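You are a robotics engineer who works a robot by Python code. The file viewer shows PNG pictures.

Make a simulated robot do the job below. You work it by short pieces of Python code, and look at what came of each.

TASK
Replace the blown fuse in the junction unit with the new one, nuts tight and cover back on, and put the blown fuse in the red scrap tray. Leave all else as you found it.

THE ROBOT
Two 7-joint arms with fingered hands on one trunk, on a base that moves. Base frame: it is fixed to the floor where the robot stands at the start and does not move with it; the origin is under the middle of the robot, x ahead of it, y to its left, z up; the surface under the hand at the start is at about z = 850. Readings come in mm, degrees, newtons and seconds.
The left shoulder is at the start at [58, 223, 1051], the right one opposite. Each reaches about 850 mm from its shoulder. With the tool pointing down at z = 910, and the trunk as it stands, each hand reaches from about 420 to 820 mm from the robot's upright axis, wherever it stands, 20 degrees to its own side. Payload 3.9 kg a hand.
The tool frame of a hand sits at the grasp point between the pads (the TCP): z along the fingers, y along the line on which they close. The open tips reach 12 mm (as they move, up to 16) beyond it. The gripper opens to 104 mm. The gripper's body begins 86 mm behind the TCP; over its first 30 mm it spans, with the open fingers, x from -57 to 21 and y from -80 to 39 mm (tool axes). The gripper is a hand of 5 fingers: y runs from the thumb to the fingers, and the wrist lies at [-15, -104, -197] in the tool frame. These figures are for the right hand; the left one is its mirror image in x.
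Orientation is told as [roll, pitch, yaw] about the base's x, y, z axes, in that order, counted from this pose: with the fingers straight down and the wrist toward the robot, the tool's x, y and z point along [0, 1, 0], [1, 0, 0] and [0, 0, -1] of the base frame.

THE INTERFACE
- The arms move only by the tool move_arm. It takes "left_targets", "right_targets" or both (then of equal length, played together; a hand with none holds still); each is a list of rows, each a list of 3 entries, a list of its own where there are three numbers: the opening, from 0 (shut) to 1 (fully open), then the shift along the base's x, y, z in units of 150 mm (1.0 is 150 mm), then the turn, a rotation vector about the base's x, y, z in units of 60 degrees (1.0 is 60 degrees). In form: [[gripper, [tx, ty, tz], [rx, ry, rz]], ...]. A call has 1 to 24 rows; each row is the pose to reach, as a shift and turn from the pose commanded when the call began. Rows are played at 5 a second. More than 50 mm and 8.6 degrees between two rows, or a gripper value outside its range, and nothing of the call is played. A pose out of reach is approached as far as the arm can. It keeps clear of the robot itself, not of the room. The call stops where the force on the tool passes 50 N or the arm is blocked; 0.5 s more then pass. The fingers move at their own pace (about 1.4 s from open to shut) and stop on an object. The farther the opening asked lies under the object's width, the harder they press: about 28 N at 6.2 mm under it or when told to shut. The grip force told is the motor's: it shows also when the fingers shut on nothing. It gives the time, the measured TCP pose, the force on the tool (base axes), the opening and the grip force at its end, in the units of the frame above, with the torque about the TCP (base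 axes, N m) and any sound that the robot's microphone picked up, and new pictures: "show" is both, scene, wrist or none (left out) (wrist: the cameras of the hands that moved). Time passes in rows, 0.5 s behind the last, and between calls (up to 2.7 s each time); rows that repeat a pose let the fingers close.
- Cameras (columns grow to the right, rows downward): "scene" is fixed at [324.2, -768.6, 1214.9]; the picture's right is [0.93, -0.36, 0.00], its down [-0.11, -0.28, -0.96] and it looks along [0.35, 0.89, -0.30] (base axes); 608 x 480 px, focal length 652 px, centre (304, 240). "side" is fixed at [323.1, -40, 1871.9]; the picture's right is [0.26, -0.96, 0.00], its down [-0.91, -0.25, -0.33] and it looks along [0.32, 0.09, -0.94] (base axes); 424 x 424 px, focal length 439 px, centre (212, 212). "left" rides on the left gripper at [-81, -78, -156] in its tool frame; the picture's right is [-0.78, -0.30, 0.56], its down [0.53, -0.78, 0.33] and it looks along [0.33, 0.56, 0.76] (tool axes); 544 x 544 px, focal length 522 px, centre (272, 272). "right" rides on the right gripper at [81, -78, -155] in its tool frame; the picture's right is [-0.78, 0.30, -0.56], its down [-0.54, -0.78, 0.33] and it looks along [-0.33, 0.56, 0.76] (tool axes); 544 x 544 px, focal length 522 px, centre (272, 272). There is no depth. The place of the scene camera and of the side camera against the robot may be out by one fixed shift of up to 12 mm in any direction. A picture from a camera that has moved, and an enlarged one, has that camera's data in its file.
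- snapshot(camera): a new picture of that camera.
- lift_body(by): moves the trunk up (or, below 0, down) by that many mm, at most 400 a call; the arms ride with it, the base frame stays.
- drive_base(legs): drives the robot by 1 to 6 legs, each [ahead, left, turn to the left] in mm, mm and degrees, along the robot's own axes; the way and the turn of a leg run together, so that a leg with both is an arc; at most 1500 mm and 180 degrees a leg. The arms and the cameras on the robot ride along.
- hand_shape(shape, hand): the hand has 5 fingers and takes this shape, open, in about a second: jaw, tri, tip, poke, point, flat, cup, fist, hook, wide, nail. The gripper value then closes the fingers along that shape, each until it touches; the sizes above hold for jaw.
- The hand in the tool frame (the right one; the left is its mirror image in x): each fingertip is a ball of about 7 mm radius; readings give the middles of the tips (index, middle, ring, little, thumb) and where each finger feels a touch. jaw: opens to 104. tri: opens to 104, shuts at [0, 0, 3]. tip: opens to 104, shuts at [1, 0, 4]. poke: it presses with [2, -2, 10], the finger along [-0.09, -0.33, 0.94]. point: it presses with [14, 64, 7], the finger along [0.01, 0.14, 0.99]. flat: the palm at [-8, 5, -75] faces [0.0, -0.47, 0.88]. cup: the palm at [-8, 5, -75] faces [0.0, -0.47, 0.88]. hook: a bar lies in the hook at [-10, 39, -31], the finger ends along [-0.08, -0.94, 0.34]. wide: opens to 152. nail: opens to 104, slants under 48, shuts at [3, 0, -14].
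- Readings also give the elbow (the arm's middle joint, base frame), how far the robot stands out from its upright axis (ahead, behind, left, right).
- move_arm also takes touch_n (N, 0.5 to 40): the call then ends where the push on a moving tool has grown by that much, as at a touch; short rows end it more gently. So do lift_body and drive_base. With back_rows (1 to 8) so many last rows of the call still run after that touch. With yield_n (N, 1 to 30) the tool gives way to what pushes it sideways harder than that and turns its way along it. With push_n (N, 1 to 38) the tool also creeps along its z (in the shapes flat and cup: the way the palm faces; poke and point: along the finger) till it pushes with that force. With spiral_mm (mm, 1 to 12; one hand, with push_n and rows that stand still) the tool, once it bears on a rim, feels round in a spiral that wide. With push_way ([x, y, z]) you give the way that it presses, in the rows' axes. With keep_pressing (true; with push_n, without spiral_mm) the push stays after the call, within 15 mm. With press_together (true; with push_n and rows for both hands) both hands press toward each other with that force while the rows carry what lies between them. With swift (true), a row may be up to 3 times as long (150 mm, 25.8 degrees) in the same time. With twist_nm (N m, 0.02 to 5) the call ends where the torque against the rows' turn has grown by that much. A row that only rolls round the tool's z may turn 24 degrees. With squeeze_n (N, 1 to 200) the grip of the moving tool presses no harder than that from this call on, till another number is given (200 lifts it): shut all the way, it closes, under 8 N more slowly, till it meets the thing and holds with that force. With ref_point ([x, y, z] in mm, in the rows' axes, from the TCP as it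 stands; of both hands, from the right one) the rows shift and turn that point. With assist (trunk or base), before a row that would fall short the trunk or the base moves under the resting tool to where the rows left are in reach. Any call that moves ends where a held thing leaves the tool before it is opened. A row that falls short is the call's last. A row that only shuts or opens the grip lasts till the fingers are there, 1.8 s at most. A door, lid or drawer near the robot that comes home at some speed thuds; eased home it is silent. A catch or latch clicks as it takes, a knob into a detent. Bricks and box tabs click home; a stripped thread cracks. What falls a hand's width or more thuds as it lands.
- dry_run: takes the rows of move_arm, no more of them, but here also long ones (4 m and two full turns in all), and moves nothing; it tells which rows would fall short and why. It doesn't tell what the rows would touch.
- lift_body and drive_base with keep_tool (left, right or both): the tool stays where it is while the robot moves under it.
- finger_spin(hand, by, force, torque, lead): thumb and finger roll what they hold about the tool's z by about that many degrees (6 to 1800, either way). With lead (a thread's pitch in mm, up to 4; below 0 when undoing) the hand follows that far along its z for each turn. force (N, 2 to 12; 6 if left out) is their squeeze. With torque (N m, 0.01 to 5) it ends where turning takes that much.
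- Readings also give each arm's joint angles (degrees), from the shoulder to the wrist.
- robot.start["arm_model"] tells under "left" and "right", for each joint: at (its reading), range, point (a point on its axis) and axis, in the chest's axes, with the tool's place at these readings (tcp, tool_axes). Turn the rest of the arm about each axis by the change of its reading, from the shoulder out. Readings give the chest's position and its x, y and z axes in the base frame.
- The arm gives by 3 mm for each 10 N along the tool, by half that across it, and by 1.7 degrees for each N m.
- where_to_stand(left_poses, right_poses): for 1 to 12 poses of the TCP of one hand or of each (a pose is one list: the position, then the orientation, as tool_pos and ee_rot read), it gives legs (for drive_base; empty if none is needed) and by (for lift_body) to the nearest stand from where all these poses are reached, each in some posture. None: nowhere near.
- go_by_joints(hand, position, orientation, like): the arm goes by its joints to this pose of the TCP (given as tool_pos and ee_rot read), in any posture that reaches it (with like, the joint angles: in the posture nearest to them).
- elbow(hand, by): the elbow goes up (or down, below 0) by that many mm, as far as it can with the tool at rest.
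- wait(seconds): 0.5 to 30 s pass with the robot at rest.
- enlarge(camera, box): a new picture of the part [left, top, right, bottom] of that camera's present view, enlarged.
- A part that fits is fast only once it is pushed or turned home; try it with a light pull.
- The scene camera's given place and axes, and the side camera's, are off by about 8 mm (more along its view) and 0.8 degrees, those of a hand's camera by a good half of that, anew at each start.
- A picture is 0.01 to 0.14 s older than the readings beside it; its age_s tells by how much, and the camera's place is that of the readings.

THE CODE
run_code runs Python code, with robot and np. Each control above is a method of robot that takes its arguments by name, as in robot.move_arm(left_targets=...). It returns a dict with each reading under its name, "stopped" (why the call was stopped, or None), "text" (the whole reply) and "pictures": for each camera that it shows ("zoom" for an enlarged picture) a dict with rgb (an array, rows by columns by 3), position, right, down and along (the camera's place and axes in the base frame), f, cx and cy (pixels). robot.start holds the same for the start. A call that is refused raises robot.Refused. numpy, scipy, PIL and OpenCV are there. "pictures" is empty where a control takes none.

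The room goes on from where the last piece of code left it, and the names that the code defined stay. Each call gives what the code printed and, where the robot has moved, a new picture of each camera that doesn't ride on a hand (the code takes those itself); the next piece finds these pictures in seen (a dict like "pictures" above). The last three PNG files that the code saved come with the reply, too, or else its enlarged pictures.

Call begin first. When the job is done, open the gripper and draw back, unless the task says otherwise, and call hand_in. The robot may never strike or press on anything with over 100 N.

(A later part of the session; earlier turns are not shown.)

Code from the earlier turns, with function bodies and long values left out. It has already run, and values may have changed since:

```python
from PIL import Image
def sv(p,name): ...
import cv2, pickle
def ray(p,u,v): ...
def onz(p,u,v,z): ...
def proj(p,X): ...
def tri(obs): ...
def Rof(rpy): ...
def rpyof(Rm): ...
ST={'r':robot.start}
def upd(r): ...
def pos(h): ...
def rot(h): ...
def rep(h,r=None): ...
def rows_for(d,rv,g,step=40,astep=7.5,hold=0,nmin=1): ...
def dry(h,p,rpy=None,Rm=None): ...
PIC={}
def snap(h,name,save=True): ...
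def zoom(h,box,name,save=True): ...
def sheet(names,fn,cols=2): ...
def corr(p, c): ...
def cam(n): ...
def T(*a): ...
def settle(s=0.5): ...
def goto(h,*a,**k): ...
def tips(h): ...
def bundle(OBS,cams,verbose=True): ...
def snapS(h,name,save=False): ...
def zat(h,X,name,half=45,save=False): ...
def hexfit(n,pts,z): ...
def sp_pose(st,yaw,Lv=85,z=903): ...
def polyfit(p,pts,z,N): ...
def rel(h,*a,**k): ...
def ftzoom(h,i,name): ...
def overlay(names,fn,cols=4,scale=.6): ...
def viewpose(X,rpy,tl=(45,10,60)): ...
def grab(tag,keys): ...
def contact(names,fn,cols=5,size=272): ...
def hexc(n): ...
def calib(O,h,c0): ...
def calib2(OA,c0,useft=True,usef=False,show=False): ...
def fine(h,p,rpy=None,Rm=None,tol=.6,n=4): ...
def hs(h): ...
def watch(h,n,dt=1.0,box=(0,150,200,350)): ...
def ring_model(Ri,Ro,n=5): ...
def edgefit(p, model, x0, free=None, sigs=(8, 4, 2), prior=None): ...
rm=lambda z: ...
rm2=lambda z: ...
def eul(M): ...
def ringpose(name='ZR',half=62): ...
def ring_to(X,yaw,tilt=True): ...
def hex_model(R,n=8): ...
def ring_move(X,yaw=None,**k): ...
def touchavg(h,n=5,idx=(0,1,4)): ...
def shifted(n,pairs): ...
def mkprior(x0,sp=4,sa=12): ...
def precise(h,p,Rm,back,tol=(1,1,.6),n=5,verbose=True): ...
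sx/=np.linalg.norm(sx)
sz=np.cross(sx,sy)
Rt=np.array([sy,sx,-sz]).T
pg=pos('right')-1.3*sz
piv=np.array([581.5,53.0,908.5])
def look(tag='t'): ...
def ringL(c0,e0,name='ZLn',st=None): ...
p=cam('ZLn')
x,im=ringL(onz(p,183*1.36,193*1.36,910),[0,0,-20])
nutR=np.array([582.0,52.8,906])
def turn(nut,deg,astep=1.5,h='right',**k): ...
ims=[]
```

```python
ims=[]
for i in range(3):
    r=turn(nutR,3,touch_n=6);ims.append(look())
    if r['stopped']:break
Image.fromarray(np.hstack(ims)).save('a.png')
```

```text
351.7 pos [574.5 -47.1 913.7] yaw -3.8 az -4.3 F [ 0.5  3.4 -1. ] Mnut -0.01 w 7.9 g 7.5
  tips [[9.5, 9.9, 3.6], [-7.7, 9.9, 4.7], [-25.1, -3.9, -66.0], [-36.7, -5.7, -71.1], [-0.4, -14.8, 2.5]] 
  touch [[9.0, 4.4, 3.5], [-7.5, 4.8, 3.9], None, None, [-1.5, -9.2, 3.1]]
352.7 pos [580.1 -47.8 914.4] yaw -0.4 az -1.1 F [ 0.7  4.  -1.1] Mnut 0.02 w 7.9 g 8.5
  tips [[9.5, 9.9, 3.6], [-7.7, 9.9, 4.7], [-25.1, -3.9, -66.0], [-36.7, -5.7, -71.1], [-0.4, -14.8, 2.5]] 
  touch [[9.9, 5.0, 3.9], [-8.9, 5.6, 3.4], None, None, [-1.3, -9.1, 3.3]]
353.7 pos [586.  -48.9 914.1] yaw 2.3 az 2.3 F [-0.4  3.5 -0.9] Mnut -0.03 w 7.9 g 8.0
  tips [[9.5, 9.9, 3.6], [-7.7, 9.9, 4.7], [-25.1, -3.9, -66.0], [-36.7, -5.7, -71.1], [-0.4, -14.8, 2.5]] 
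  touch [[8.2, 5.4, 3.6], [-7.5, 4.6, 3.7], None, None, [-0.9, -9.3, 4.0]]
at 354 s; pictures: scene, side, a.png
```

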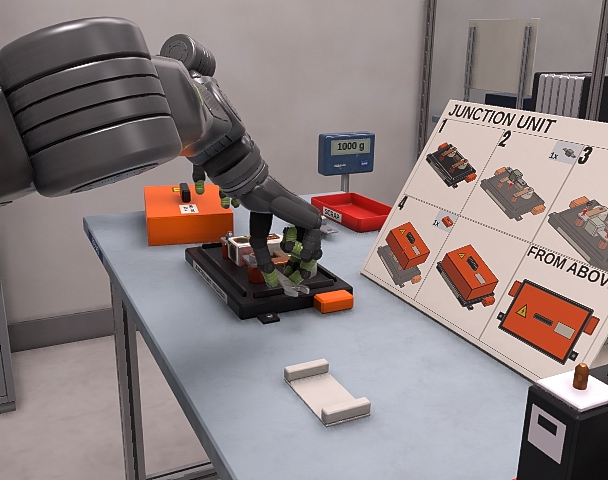

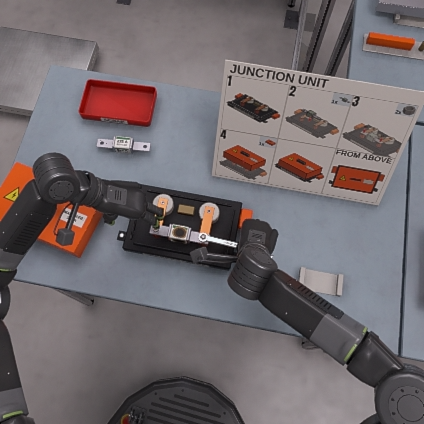

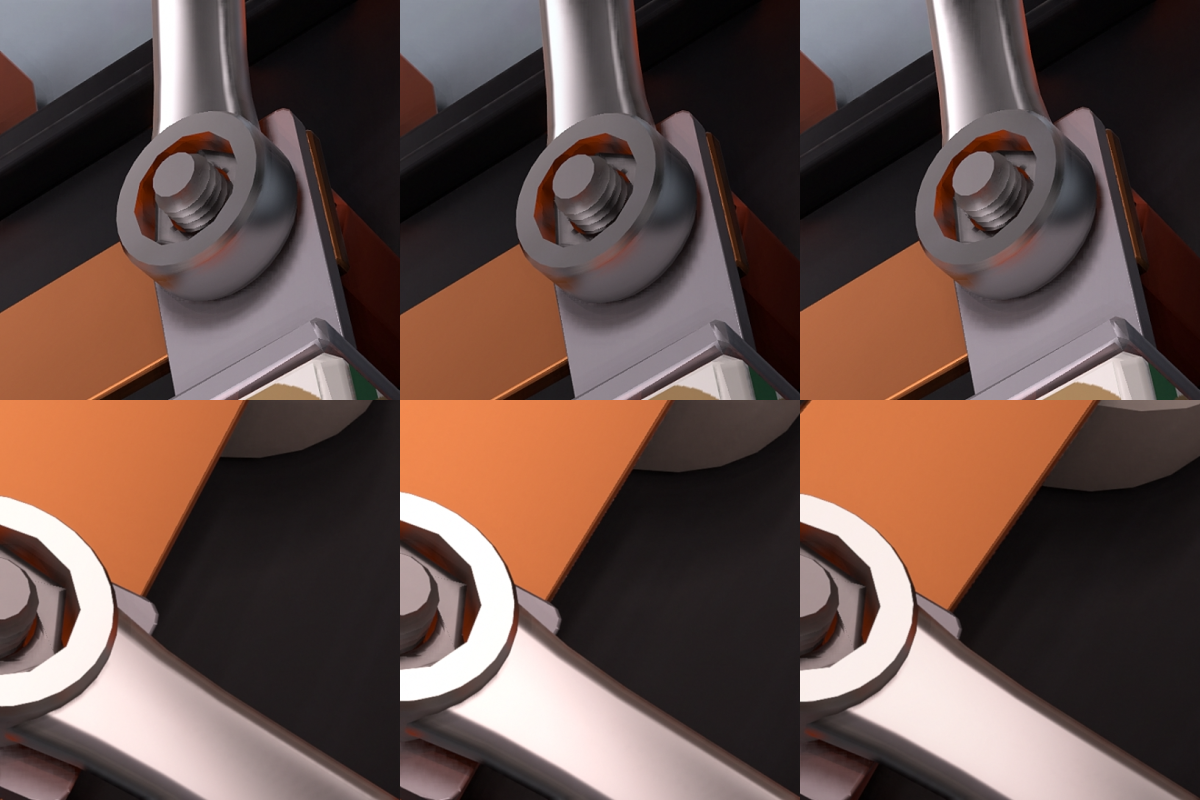

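```python
ims=[]
nutR=np.array([581.0,53.2,906])
rel('right',[0,1,-1],quiet=True)
for i in range(4):
    r=turn(nutR,9,astep=2.3,touch_n=6);ims.append(look())
    if r['stopped'] or 'short' in r['text']:break
Image.fromarray(np.hstack(ims)).save('a.png')
```

```text
355.5 pos [601.4 -46.3 912.2] yaw 11.5 az 11.6 F [-0.3  2.9 -0.7] Mnut -0.01 w 7.9 g 7.7
  tips [[9.5, 9.9, 3.6], [-7.7, 9.9, 4.7], [-25.1, -3.9, -66.0], [-36.7, -5.7, -71.1], [0.0, -15.1, 2.7]] 
  touch [[9.7, 5.0, 3.6], [-7.9, 5.2, 3.2], None, None, [-0.9, -9.0, 3.5]]
356.9 pos [617.6 -42.2 910.9] yaw 20.5 az 21.0 F [-0.7  2.6 -0.7] Mnut -0.03 w 7.9 g 7.7
  tips [[9.5, 9.9, 3.6], [-7.7, 9.9, 4.7], [-25.1, -3.9, -66.0], [-36.7, -5.7, -71.1], [0.0, -15.1, 2.7]] 
  touch [[9.2, 5.4, 4.0], [-7.7, 5.2, 4.4], None, None, [-0.3, -9.7, 2.9]]
358.3 pos [631.6 -34.8 912.7] yaw 29.5 az 29.9 F [-1.3  2.5 -0.6] Mnut -0.0 w 7.9 g 8.3
  tips [[9.5, 9.9, 3.6], [-7.7, 9.9, 4.7], [-25.1, -3.9, -66.0], [-36.7, -5.7, -71.1], [0.0, -15.1, 2.7]] 
  touch [[9.0, 4.0, 3.3], [-7.7, 5.6, 3.8], None, None, [-1.3, -9.0, 2.6]]
359.7 pos [645.3 -26.4 913.8] yaw 38.4 az 38.9 F [-1.7  2.6 -0.7] Mnut 0.02 w 8.0 g 8.0
  tips [[9.5, 9.9, 3.6], [-7.7, 9.9, 4.7], [-25.1, -3.9, -66.0], [-36.7, -5.7, -71.1], [-0.2, -15.8, 2.9]] 
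  touch [[9.1, 5.0, 4.1], [-7.6, 5.2, 4.1], None, None, [0.3, -9.3, 3.1]]
at 360 s; pictures: scene, side, a.png
```

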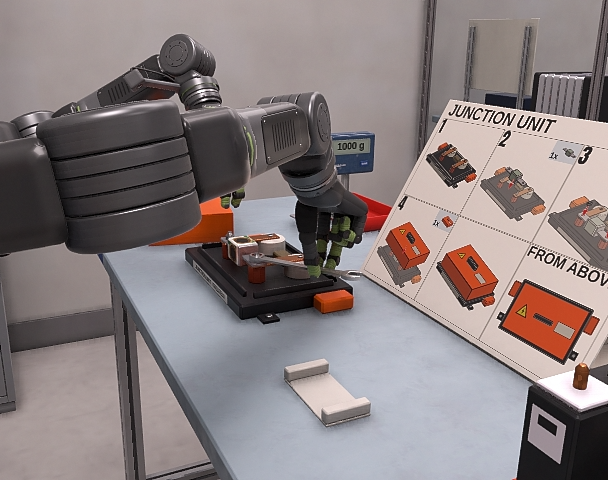

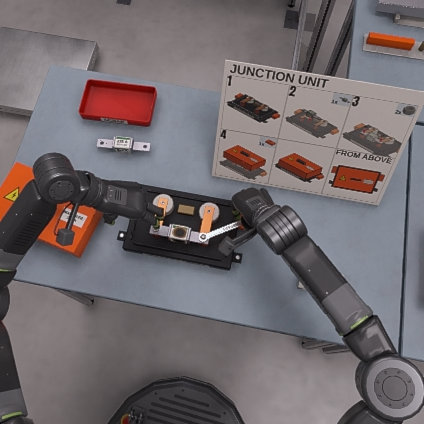

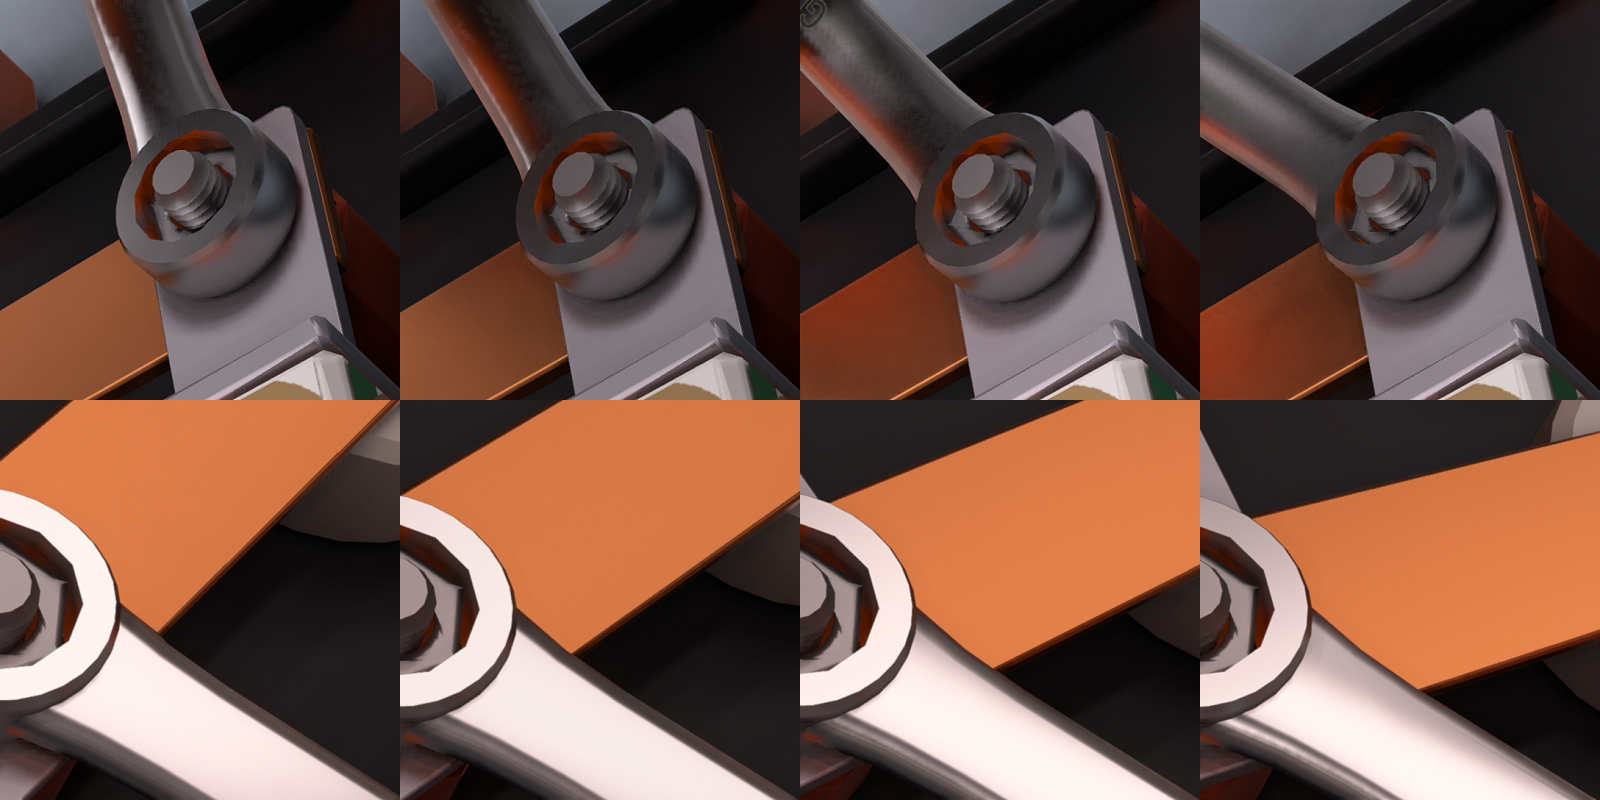

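```python
r=turn(nutR,-45,astep=3,touch_n=4)
ims=[]
for i in range(6):
    if r['stopped']:break
    r=turn(nutR,-4,astep=2,touch_n=4)
    if i%2:ims.append(look())
ims.append(look())
Image.fromarray(np.hstack(ims)).save('a.png')
```

```text
363.4 pos [570.9 -46.5 912.1] yaw -6.3 az -5.8 F [ 0.2  2.3 -0.5] Mnut -0.0 w 7.6 g 8.4
  tips [[9.0, 10.6, 4.8], [-7.7, 9.9, 4.7], [-25.1, -3.9, -66.0], [-36.7, -5.7, -71.1], [-0.2, -15.8, 2.9]] 
  touch [[8.9, 5.2, 3.9], [-7.5, 5.2, 4.3], None, None, [-1.5, -9.8, 1.7]]
364.6 pos [561.8 -46.5 913.8] yaw -10.1 az -10.9 F [ 0.5  2.1 -1.1] Mnut 0.01 w 8.9 g 7.7
  tips [[9.6, 9.7, 3.1], [-7.7, 9.9, 4.7], [-25.1, -3.9, -66.0], [-36.7, -5.7, -71.1], [-0.2, -15.8, 2.9]] 
  touch [[9.3, 4.1, 4.0], [-8.1, 5.1, 2.5], None, None, [-1.0, -8.4, 3.8]]
365.5 pos [555.  -45.1 913.4] yaw -14.2 az -14.8 F [ 0.3  1.9 -0.5] Mnut -0.03 w 8.9 g 8.5
  tips [[9.6, 9.7, 3.1], [-7.7, 9.9, 4.7], [-25.1, -3.9, -66.0], [-36.7, -5.7, -71.1], [-0.2, -15.8, 2.9]] 
  touch [[8.7, 4.6, 4.0], [-7.5, 4.7, 4.6], None, None, [-1.4, -8.9, 2.4]]
366.5 pos [548.5 -41.6 912.7] yaw -18.3 az -18.9 F [ 1.5  2.9 -0.8] Mnut 0.02 w 8.9 g 8.4
  tips [[9.6, 9.7, 3.1], [-7.7, 9.9, 4.7], [-25.1, -3.9, -66.0], [-36.7, -5.7, -71.1], [-0.2, -15.8, 2.9]] 
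  touch [[8.6, 5.4, 4.1], [-8.2, 4.8, 4.1], None, None, [-1.2, -10.0, 3.2]]
367.5 pos [542.1 -40.  912.9] yaw -22.3 az -22.7 F [ 1.   1.3 -0.4] Mnut 0.08 w 7.7 g 8.1
  tips [[8.1, 10.2, 4.7], [-7.7, 9.9, 4.7], [-25.1, -3.9, -66.0], [-36.7, -5.7, -71.1], [-1.4, -15.7, 3.0]] 
  touch [[8.5, 4.9, 4.3], [-8.1, 5.0, 3.3], None, None, [-1.5, -8.7, 2.8]]
368.5 pos [535.5 -38.1 912.4] yaw -26.3 az -26.5 F [ 1.4  2.9 -1.4] Mnut -0.02 w 7.7 g 7.9
  tips [[8.1, 10.2, 4.7], [-7.7, 9.9, 4.7], [-25.1, -3.9, -66.0], [-36.7, -5.7, -71.1], [-1.4, -15.7, 3.0]] 
  touch [[7.6, 4.5, 4.3], [-7.7, 4.4, 4.0], None, None, [-1.2, -8.5, 2.5]]
369.5 pos [529.4 -33.1 912.4] yaw -30.1 az -30.9 F [ 2.3  3.1 -1. ] Mnut 0.02 w 7.8 g 8.4
  tips [[8.1, 10.2, 4.7], [-7.7, 9.9, 4.7], [-25.1, -3.9, -66.0], [-36.7, -5.7, -71.1], [-0.9, -13.4, 3.4]] 
  touch [[8.3, 4.7, 4.1], [-7.8, 4.8, 3.4], None, None, [-1.2, -9.1, 2.7]]
at 370 s; pictures: scene, side, a.png
```

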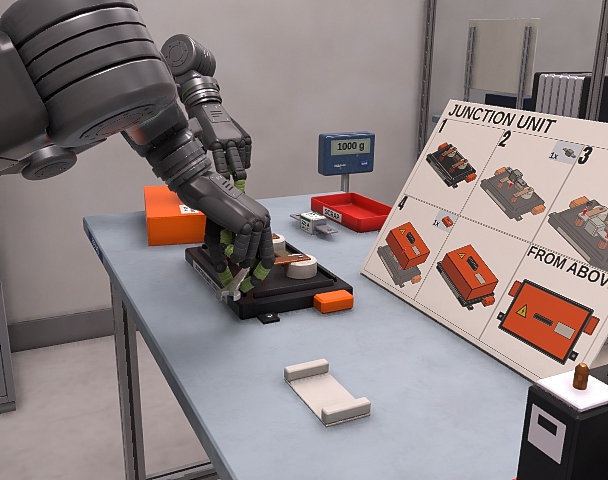

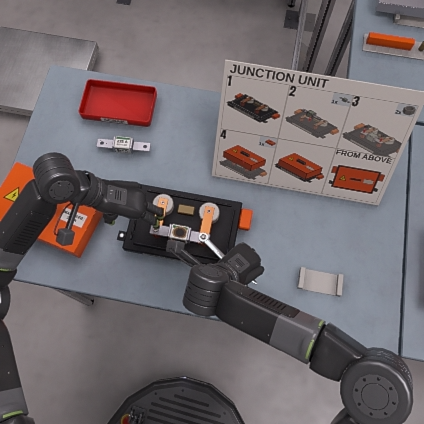

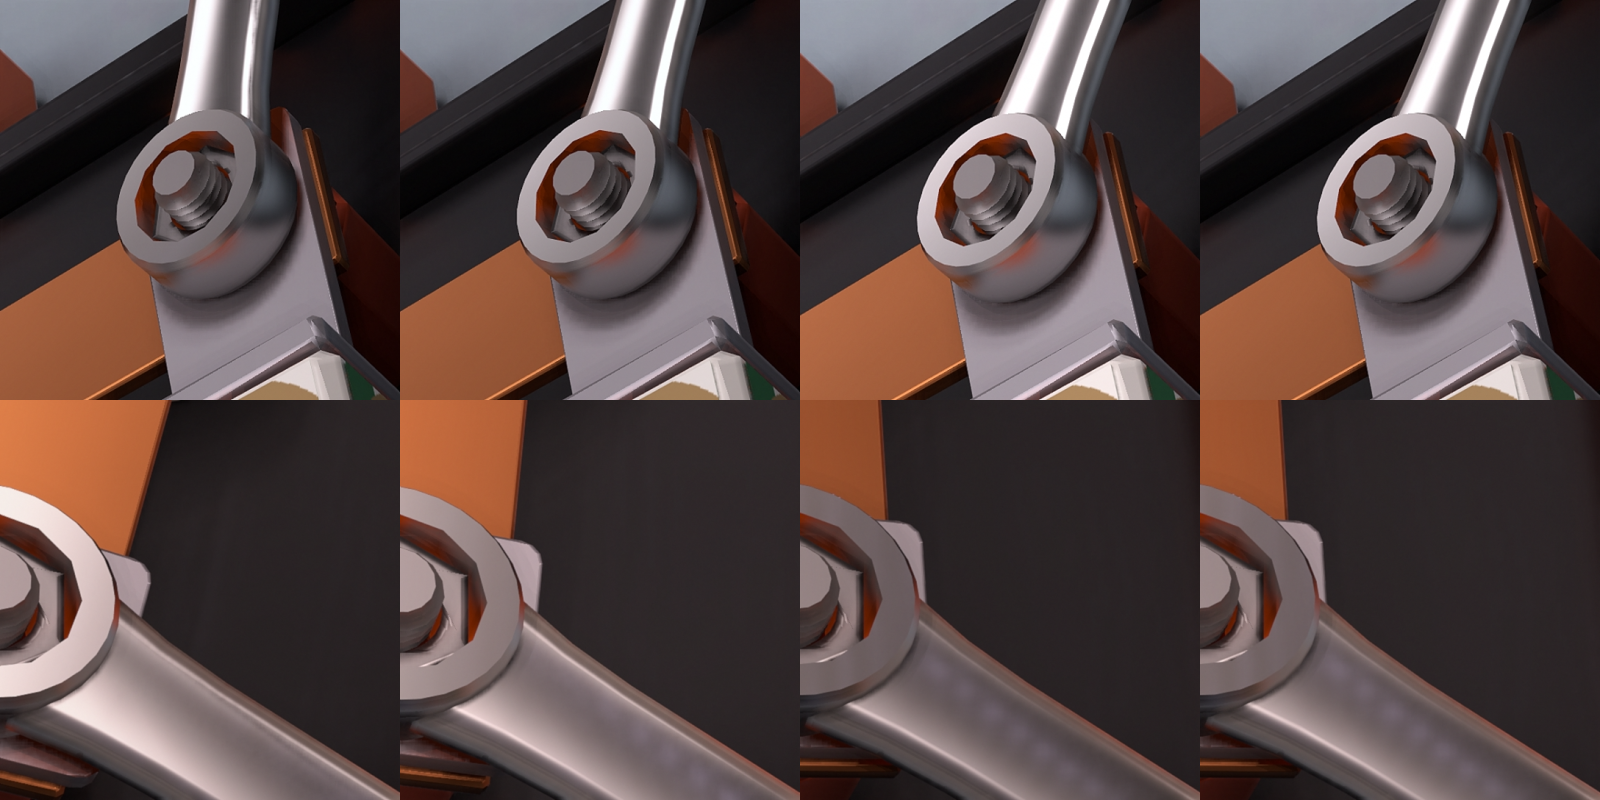

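```python
ims=[]
for i in range(7):
    r=turn(nutR,-5,astep=2.5,touch_n=4)
    if i%2:ims.append(look())
    if r['stopped'] or 'short' in r['text']:break
ims.append(look())
Image.fromarray(np.hstack(ims)).save('a.png')
```

```text
370.5 pos [522.  -29.1 911.8] yaw -35.5 az -35.6 F [ 3.5  3.4 -0.8] Mnut 0.12 w 7.8 g 8.0
  tips [[8.1, 10.2, 4.7], [-7.7, 9.9, 4.7], [-25.1, -3.9, -66.0], [-36.7, -5.7, -71.1], [-0.3, -13.6, 3.2]] 
  touch [[8.4, 5.0, 4.3], [-9.0, 5.0, 3.9], None, None, [-1.2, -8.4, 2.4]]
371.5 pos [516.6 -23.6 912.3] yaw -40.6 az -40.0 F [ 3.1  2.6 -0.2] Mnut 0.02 w 8.8 g 8.2
  tips [[9.3, 9.9, 4.1], [-7.7, 9.9, 4.7], [-25.1, -3.9, -66.0], [-36.7, -5.7, -71.1], [-2.1, -14.3, 2.8]] 
  touch [[9.3, 5.0, 3.7], [-8.2, 4.9, 4.5], None, None, [-0.8, -8.5, 2.8]]
372.5 pos [509.7 -18.5 911.9] yaw -45.7 az -44.8 F [ 3.9  2.9 -0.7] Mnut 0.12 w 8.8 g 8.3
  tips [[9.3, 9.9, 4.1], [-7.7, 9.9, 4.7], [-25.1, -3.9, -66.0], [-36.7, -5.7, -71.1], [-2.1, -14.3, 2.8]] 
  touch [[9.4, 4.9, 3.3], [-8.4, 6.0, 3.9], None, None, [-0.5, -8.9, 2.6]]
373.5 pos [503.7 -12.3 911.8] yaw -50.3 az -49.7 F [ 3.6  2.1 -1.6] Mnut 0.03 w 8.8 g 8.2
  tips [[9.3, 9.9, 4.1], [-7.7, 9.9, 4.7], [-25.1, -3.9, -66.0], [-36.7, -5.7, -71.1], [-2.1, -14.3, 2.8]] 
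  touch [[8.8, 4.7, 3.8], [-8.5, 5.1, 3.5], None, None, [-1.0, -8.5, 3.5]]
374.5 pos [498.   -4.7 911.8] yaw -55.3 az -55.1 F [ 5.1  2.6 -1. ] Mnut 0.05 w 8.8 g 8.3
  tips [[9.3, 9.9, 4.1], [-7.7, 9.9, 4.7], [-25.1, -3.9, -66.0], [-36.7, -5.7, -71.1], [-2.1, -14.3, 2.8]] 
  touch [[9.0, 5.3, 4.2], [-8.3, 5.3, 2.9], None, None, [-0.4, -8.8, 2.9]]
375.5 pos [492.7   2.6 912.1] yaw -60.5 az -60.2 F [ 4.8  1.4 -1.5] Mnut 0.09 w 8.8 g 8.1
  tips [[9.3, 9.9, 4.1], [-7.7, 9.9, 4.7], [-25.1, -3.9, -66.0], [-36.7, -5.7, -71.1], [-2.1, -14.3, 2.8]] 
  touch [[7.9, 5.2, 3.2], [-7.3, 5.9, 4.0], None, None, [-0.6, -8.6, 3.0]]
376.5 pos [490.3  10.6 911.1] yaw -65.6 az -64.8 F [ 5.8  1.6 -1.2] Mnut 0.03 w 8.8 g 8.0
  tips [[9.3, 9.9, 4.1], [-7.7, 9.9, 4.7], [-25.1, -3.9, -66.0], [-36.7, -5.7, -71.1], [-2.1, -14.3, 2.8]] 
  touch [[8.8, 4.8, 4.2], [-8.4, 5.6, 4.2], None, None, [-1.0, -9.3, 3.3]]
at 377 s; pictures: scene, side, a.png
```

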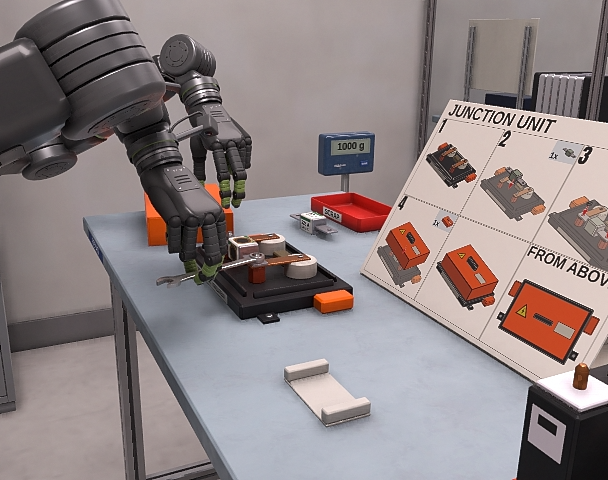

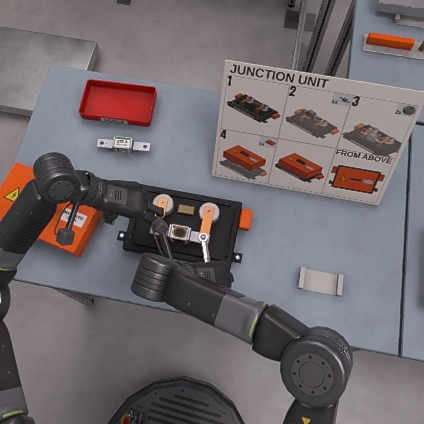

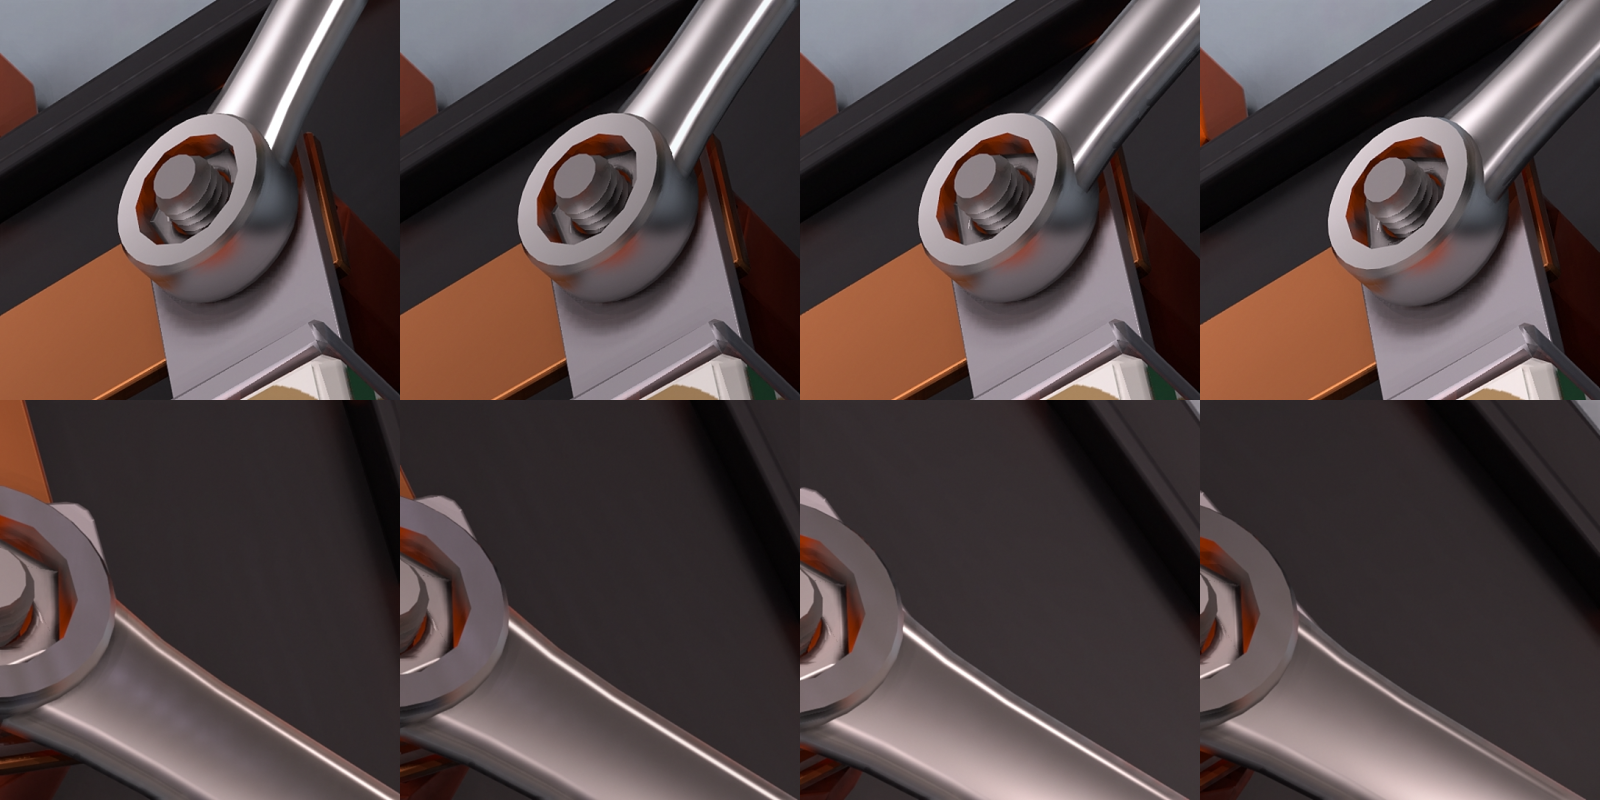

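```python
nutR=np.array([582.5,52.8,906])
r=turn(nutR,60,astep=4,touch_n=6)
Fm=np.array(r['right_mean force']);print(Fm)
rel('right',[Fm[0]*.35,Fm[1]*.35,0],hold=2)
ims=[]
for dz in (5,5,8):
    r=rel('right',[0,0,dz],step=1.7,hold=1,touch_n=3);hs('right');ims.append(look())
    if r['stopped']:break
Image.fromarray(np.hstack(ims)).save('a.png')
```

```text
381.3 pos [571.3 -46.8 912.6] yaw -5.7 az -6.4 F [ 0.4  2.5 -0.6] Mnut 0.0 w 8.7 g 7.9
  tips [[7.8, 10.2, 4.1], [-7.7, 9.9, 4.7], [-25.1, -3.9, -66.0], [-36.7, -5.7, -71.1], [-1.2, -15.4, 3.3]] 
  touch [[9.1, 5.3, 4.2], [-7.6, 4.8, 4.1], None, None, [-1.1, -9.7, 2.9]]
[ 0.4  2.5 -0.6]
right t 382.0 pos [570.3, -48.1, 912.0] rot [0.0, 1.1, -5.7] F [-0.7, 1.0, -0.7] M [0.0, -0.01, -0.04] w 8.7 g 8.2 stop None
right t 383.0 pos [571.4, -47.3, 916.8] rot [0.0, 1.3, -5.7] F [-0.1, 1.9, -0.6] M [-0.02, -0.01, -0.04] w 8.7 g 7.9 stop None
  tips [[7.8, 10.2, 4.1], [-7.7, 9.9, 4.7], [-25.1, -3.9, -66.0], [-36.7, -5.7, -71.1], [-1.2, -15.4, 3.3]] 
  touch [[9.1, 5.4, 4.0], [-7.4, 4.2, 3.3], None, None, [-1.4, -10.2, 2.5]]
right t 384.0 pos [570.4, -47.3, 921.7] rot [0.0, 1.3, -5.7] F [0.4, 2.8, -1.9] M [-0.01, -0.01, 0.0] w 9.4 g 7.9 stop None
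  tips [[7.8, 10.2, 4.1], [-7.7, 9.9, 4.7], [-25.1, -3.9, -66.0], [-36.7, -5.7, -71.1], [-1.2, -15.4, 3.3]] 
  touch [[8.5, 4.8, 4.5], [-7.6, 5.2, 2.9], None, None, [-0.5, -9.0, 2.6]]
right t 385.5 pos [571.2, -47.0, 924.2] rot [0.0, 1.2, -5.6] F [0.0, 1.5, -3.0] M [0.0, 0.0, -0.01] w 9.4 g 8.5 stop stopped in row 5 (right hand): the force on the tool changed by as much as was asked; the commanded pose now lies on the row's line, as far along as the tool got
  tips [[7.8, 10.2, 4.1], [-7.7, 9.9, 4.7], [-25.1, -3.9, -66.0], [-36.7, -5.7, -71.1], [-1.2, -15.4, 3.3]] 
  touch [[8.5, 4.4, 4.5], [-8.2, 4.6, 3.0], None, None, [-0.8, -8.8, 2.9]]
at 385 s; pictures: scene, side, a.png
```

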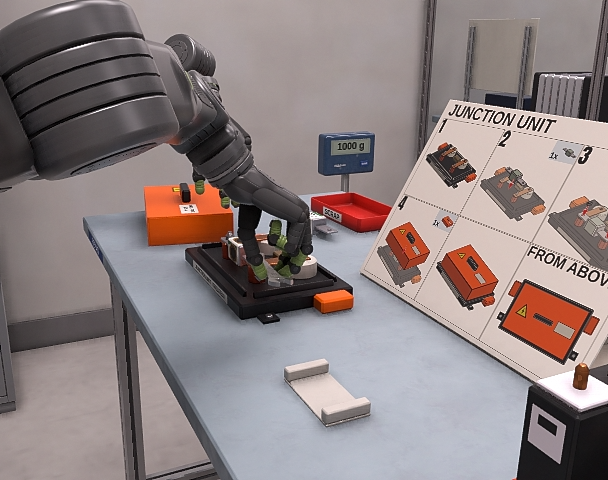

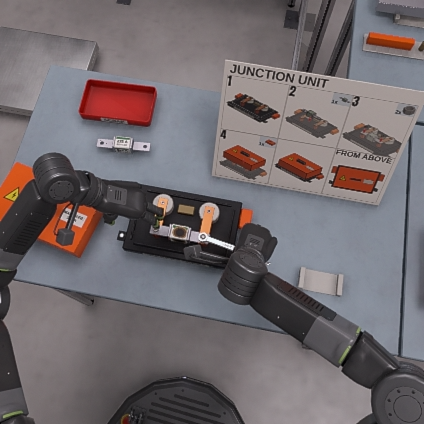

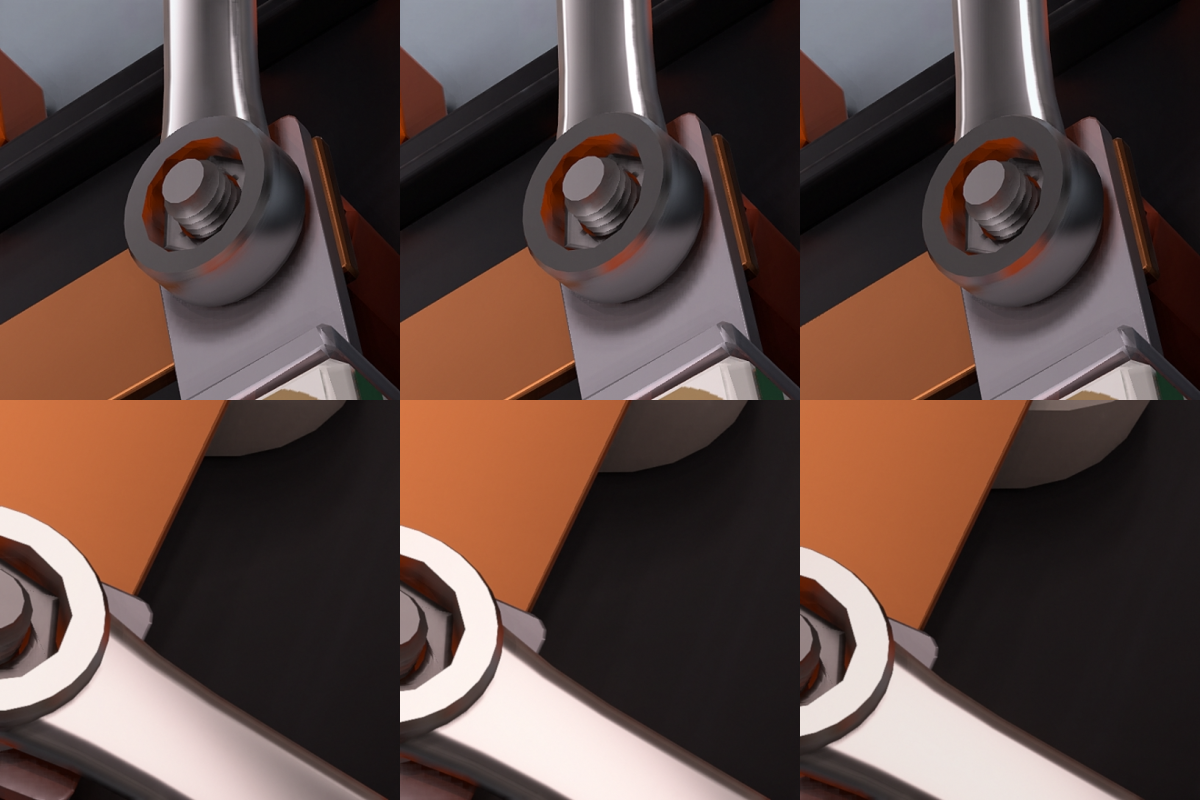

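```python
def fmean(h,s=1.0):
    r=settle(s);return np.array(r.get(h+'_mean force') or r[h+'_wrist_force'])
def null_xy(h,tol=.6,n=5,gain=.5):
    for i in range(n):
        f=fmean(h);print('  F',f,pos(h))
        if np.hypot(*f[:2])<tol:break
        rel(h,[f[0]*gain,f[1]*gain,0],quiet=True)
rel('right',[0,0,-11],step=2,hold=1,touch_n=4)
null_xy('right');hs('right')
ims=[look()]
p=cam('ZLn');x,im=ringL(onz(p,193*1.36,193*1.36,910),[0,0,-6])
ax=rot('right')[:,1]
r=rel('right',[0,0,0],ax*4,astep=1.5,hold=1);hs('right');ims.append(look())
Image.fromarray(np.hstack(ims)).save('a.png')
```

```text
right t 387.2 pos [572.0, -47.2, 914.0] rot [0.0, 1.3, -5.6] F [-0.1, 0.9, 0.7] M [0.04, 0.03, -0.04] w 9.5 g 7.9 stop None
  F [ 0.3  0.2 -0.4] [571.8 -47.  913.8]
  tips [[7.8, 10.2, 4.1], [-7.7, 9.9, 4.7], [-25.1, -3.9, -66.0], [-36.7, -5.7, -71.1], [-1.2, -15.4, 3.3]] 
  touch [[8.2, 5.2, 3.3], [-8.5, 5.0, 4.4], None, None, [-0.9, -9.2, 3.4]]
  ringL [581.6  53.3 910.3  -1.9   2.   -6.2] 4.9
right t 389.4 pos [570.7, -47.6, 914.4] rot [3.7, 1.4, -5.6] F [0.3, -0.8, -0.5] M [0.02, 0.0, -0.09] w 9.5 g 8.5 stop None
  tips [[7.8, 10.2, 4.1], [-7.7, 9.9, 4.7], [-25.1, -3.9, -66.0], [-36.7, -5.7, -71.1], [-1.2, -15.4, 3.3]] 
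  touch [[8.3, 5.8, 4.0], [-7.3, 4.7, 2.8], None, None, [-2.3, -9.8, 4.1]]
at 389 s; pictures: scene, side, a.png
```

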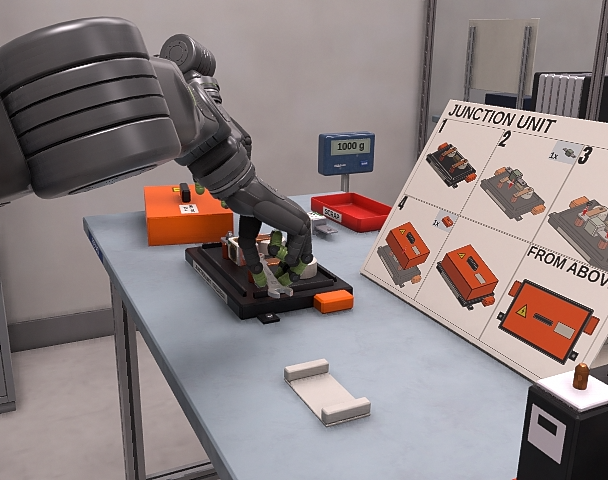

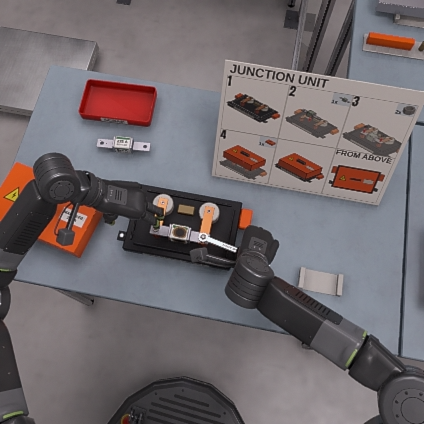

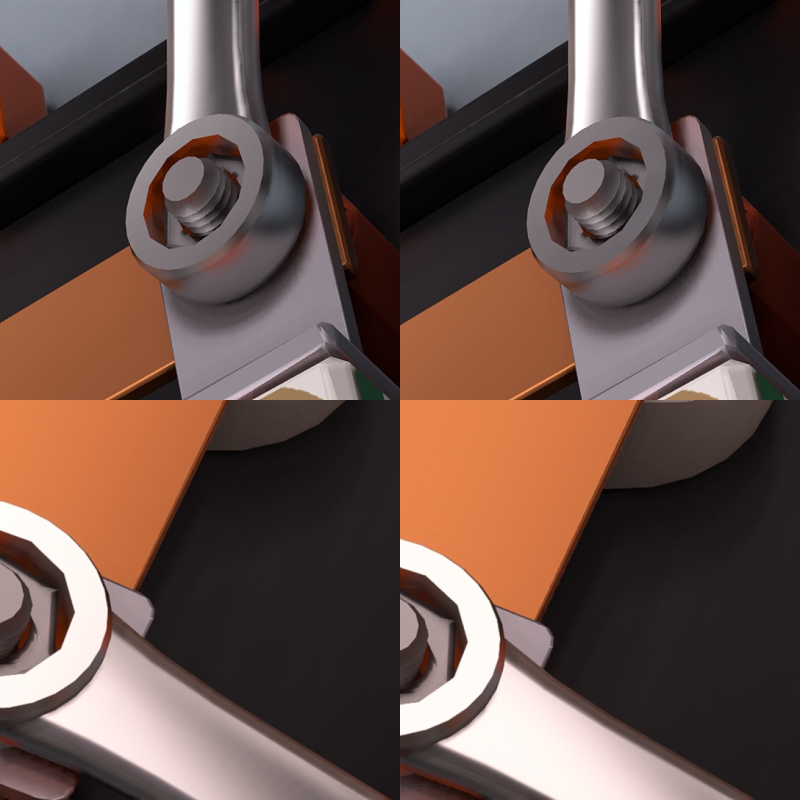

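```python
rel('right',g=0.0,hold=1,squeeze_n=14);hs('right')
ims=[]
ax=rot('right')[:,1]
for i in range(3):
    null_xy('right',tol=.7,n=3)
    r=rel('right',[0,0,1],ax*3,astep=1.5,hold=1);hs('right');ims.append(look())
    p=cam('ZLn');x,im=ringL(x[:3],x[3:6])
    if x[2]>913:break
Image.fromarray(np.hstack(ims)).save('a.png')
```

```text
right t 390.6 pos [570.9, -47.7, 914.6] rot [3.7, 1.2, -5.7] F [-0.7, -3.4, -1.2] M [-0.03, 0.0, -0.09] w 7.4 g 14.1 stop None
  tips [[7.7, 8.2, 4.6], [-8.0, 9.1, 5.2], [-25.1, -3.9, -66.0], [-36.7, -5.7, -71.1], [-1.2, -14.0, 3.1]] 
  touch [[7.8, 4.5, 4.3], [-8.6, 5.0, 2.2], None, None, [-1.2, -8.8, 3.1]]
  F [ 0.5 -2.4 -0.5] [571.  -47.6 914.2]
  F [ 0.5  3.  -0.8] [571.2 -49.7 913.7]
  F [ 0.2  1.6 -0.5] [571.8 -47.4 914.3]
right t 397.0 pos [571.7, -47.3, 916.1] rot [6.9, 1.1, -5.4] F [0.1, -2.4, 0.1] M [0.01, -0.02, -0.02] w 7.7 g 13.7 stop None
  tips [[7.7, 8.2, 4.6], [-8.7, 8.3, 4.3], [-25.1, -3.9, -66.0], [-36.7, -5.7, -71.1], [-2.1, -13.9, 2.6]] 
  touch [[7.6, 5.5, 3.8], [-6.7, 4.9, 2.5], None, None, [-2.2, -9.0, 2.7]]
  ringL [582.9  53.6 910.3  -2.9  -0.4  -5.8] 4.3
  F [ 0.2 -2.7 -0.7] [571.5 -47.  916.1]
  F [ 0.1 -0.2 -0.7] [571.4 -47.6 915.7]
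right t 400.5 pos [570.9, -46.6, 916.0] rot [9.8, 1.0, -5.5] F [0.3, -0.9, -1.4] M [0.02, -0.04, -0.01] w 8.1 g 14.9 stop None
  tips [[7.7, 8.2, 4.6], [-8.9, 8.1, 3.7], [-25.1, -3.9, -66.0], [-36.7, -5.7, -71.1], [-0.5, -14.2, 2.9]] 
  touch [[7.3, 5.4, 3.6], [-8.8, 5.2, 0.9], None, None, [-1.3, -9.6, 2.7]]
  ringL [582.7  53.7 910.3  -3.8  -2.6  -6.3] 4.3
  F [ 0.1 -1.7 -0.8] [570.9 -46.5 916. ]
  F [ 0.6  0.1 -0.6] [571.9 -46.9 915.9]
right t 404.2 pos [572.1, -48.5, 917.9] rot [12.9, 1.1, -5.5] F [0.2, -0.6, -1.4] M [0.01, 0.04, -0.07] w 6.6 g 13.9 stop None
  tips [[9.4, 9.4, 4.3], [-9.2, 8.1, 3.9], [-25.1, -3.9, -66.0], [-36.7, -5.7, -71.1], [-0.1, -13.7, 3.6]] 
  touch [[8.4, 4.7, 3.4], [-8.3, 4.9, -0.1], None, None, [-0.9, -9.1, 2.5]]
  ringL [582.5  54.  910.7  -4.4  -4.1  -4.7] 4.2
at 404 s; pictures: scene, side, a.png
```

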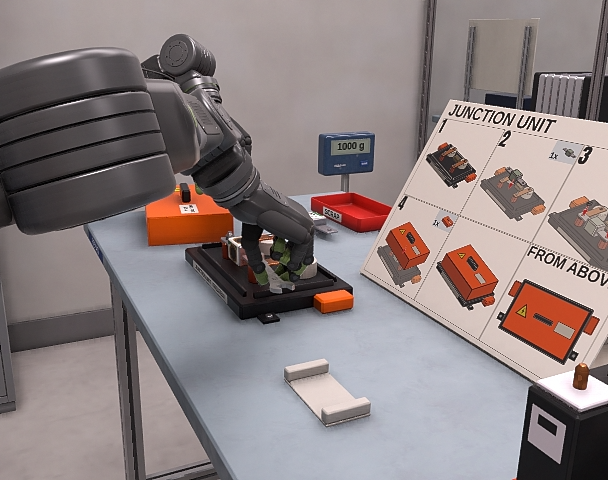

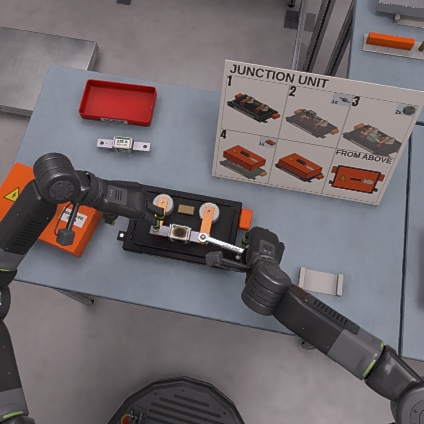

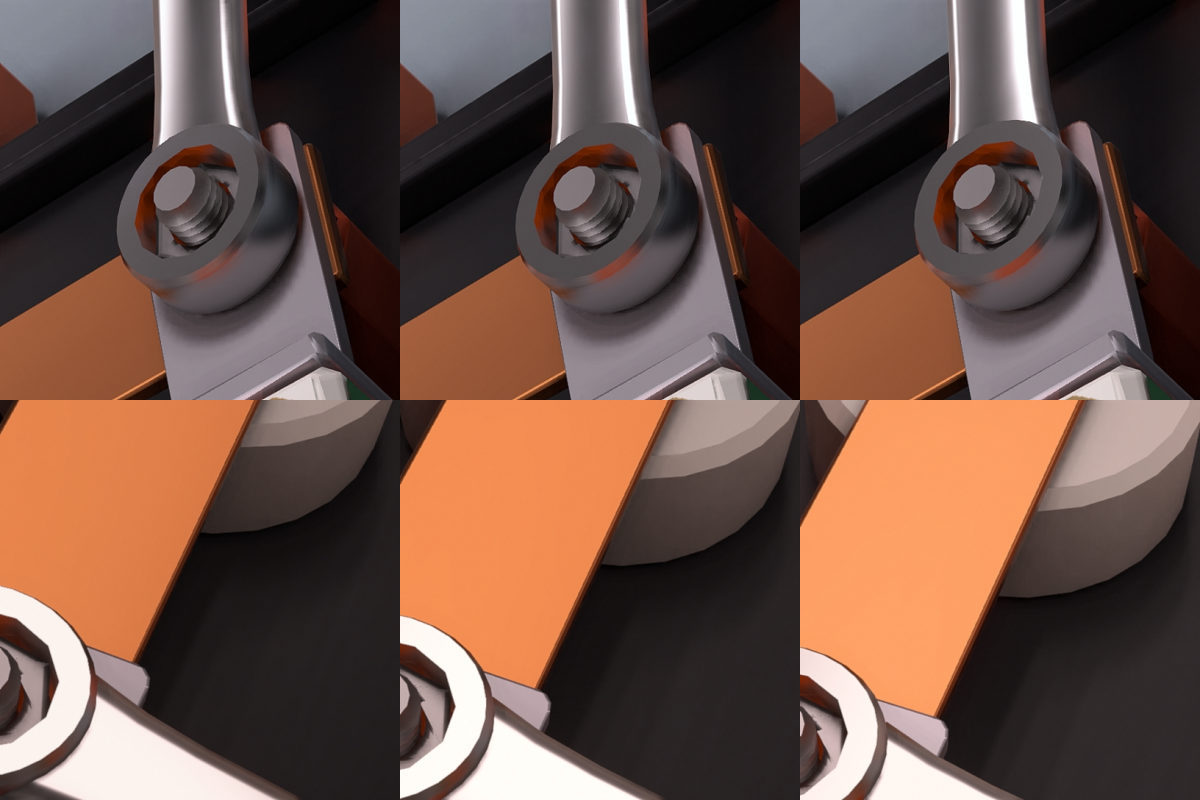

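```python
ax=rot('right')[:,1]
rel('right',g=0.0,hold=1,squeeze_n=8)
rel('right',[0,0,-7.5],-ax*15,astep=2,hold=1,touch_n=5);hs('right')
null_xy('right',tol=.7,n=3,gain=.35)
ims=[look()];x,im=ringL(x[:3],[0,0,-6]);touchavg('right',3)
zat('left',pos('right'),'ZL5',50,False)
Image.fromarray(np.hstack(ims)).save('a.png');zoom('scene',[230,235,330,315],'b')
```

```text
right t 405.0 pos [572.3, -48.6, 917.9] rot [12.9, 1.1, -5.6] F [0.1, -0.7, -1.4] M [0.02, -0.01, -0.07] w 6.8 g 8.5 stop None
right t 407.1 pos [572.8, -46.8, 909.6] rot [-2.0, 1.1, -5.4] F [-0.5, -1.3, -0.7] M [-0.02, 0.01, 0.0] w 5.1 g 7.8 stop None
  tips [[8.5, 5.6, 3.0], [-8.8, 4.5, 1.9], [-25.1, -3.9, -66.0], [-36.7, -5.7, -71.1], [-0.8, -9.1, 2.1]] 
  touch [[9.2, 6.8, -6.8], [-8.8, 7.0, -6.5], None, None, [0.5, -7.4, -6.8]]
  F [ 0.5 -1.4 -1.1] [572.9 -46.9 909.4]
  F [ 0.5 -1.1 -0.9] [572.5 -47.9 909.1]
  F [ 0.5  1.1 -1.2] [571.8 -50.4 909.2]
  ringL [582.2  53.9 911.6  -6.2  -2.9  -3.2] 4.2
  tips [[7.8, 5.1, 2.7], [-8.9, 1.8, 1.9], [-0.7, -8.4, 2.5]] 
  touch [[9.9, 6.8, -9.5], [nan, nan, nan], [-1.3, -5.9, -7.2]] n [3 0 3] w 2.3 8.4
at 413 s; pictures: scene, side, a.png, b.png
```

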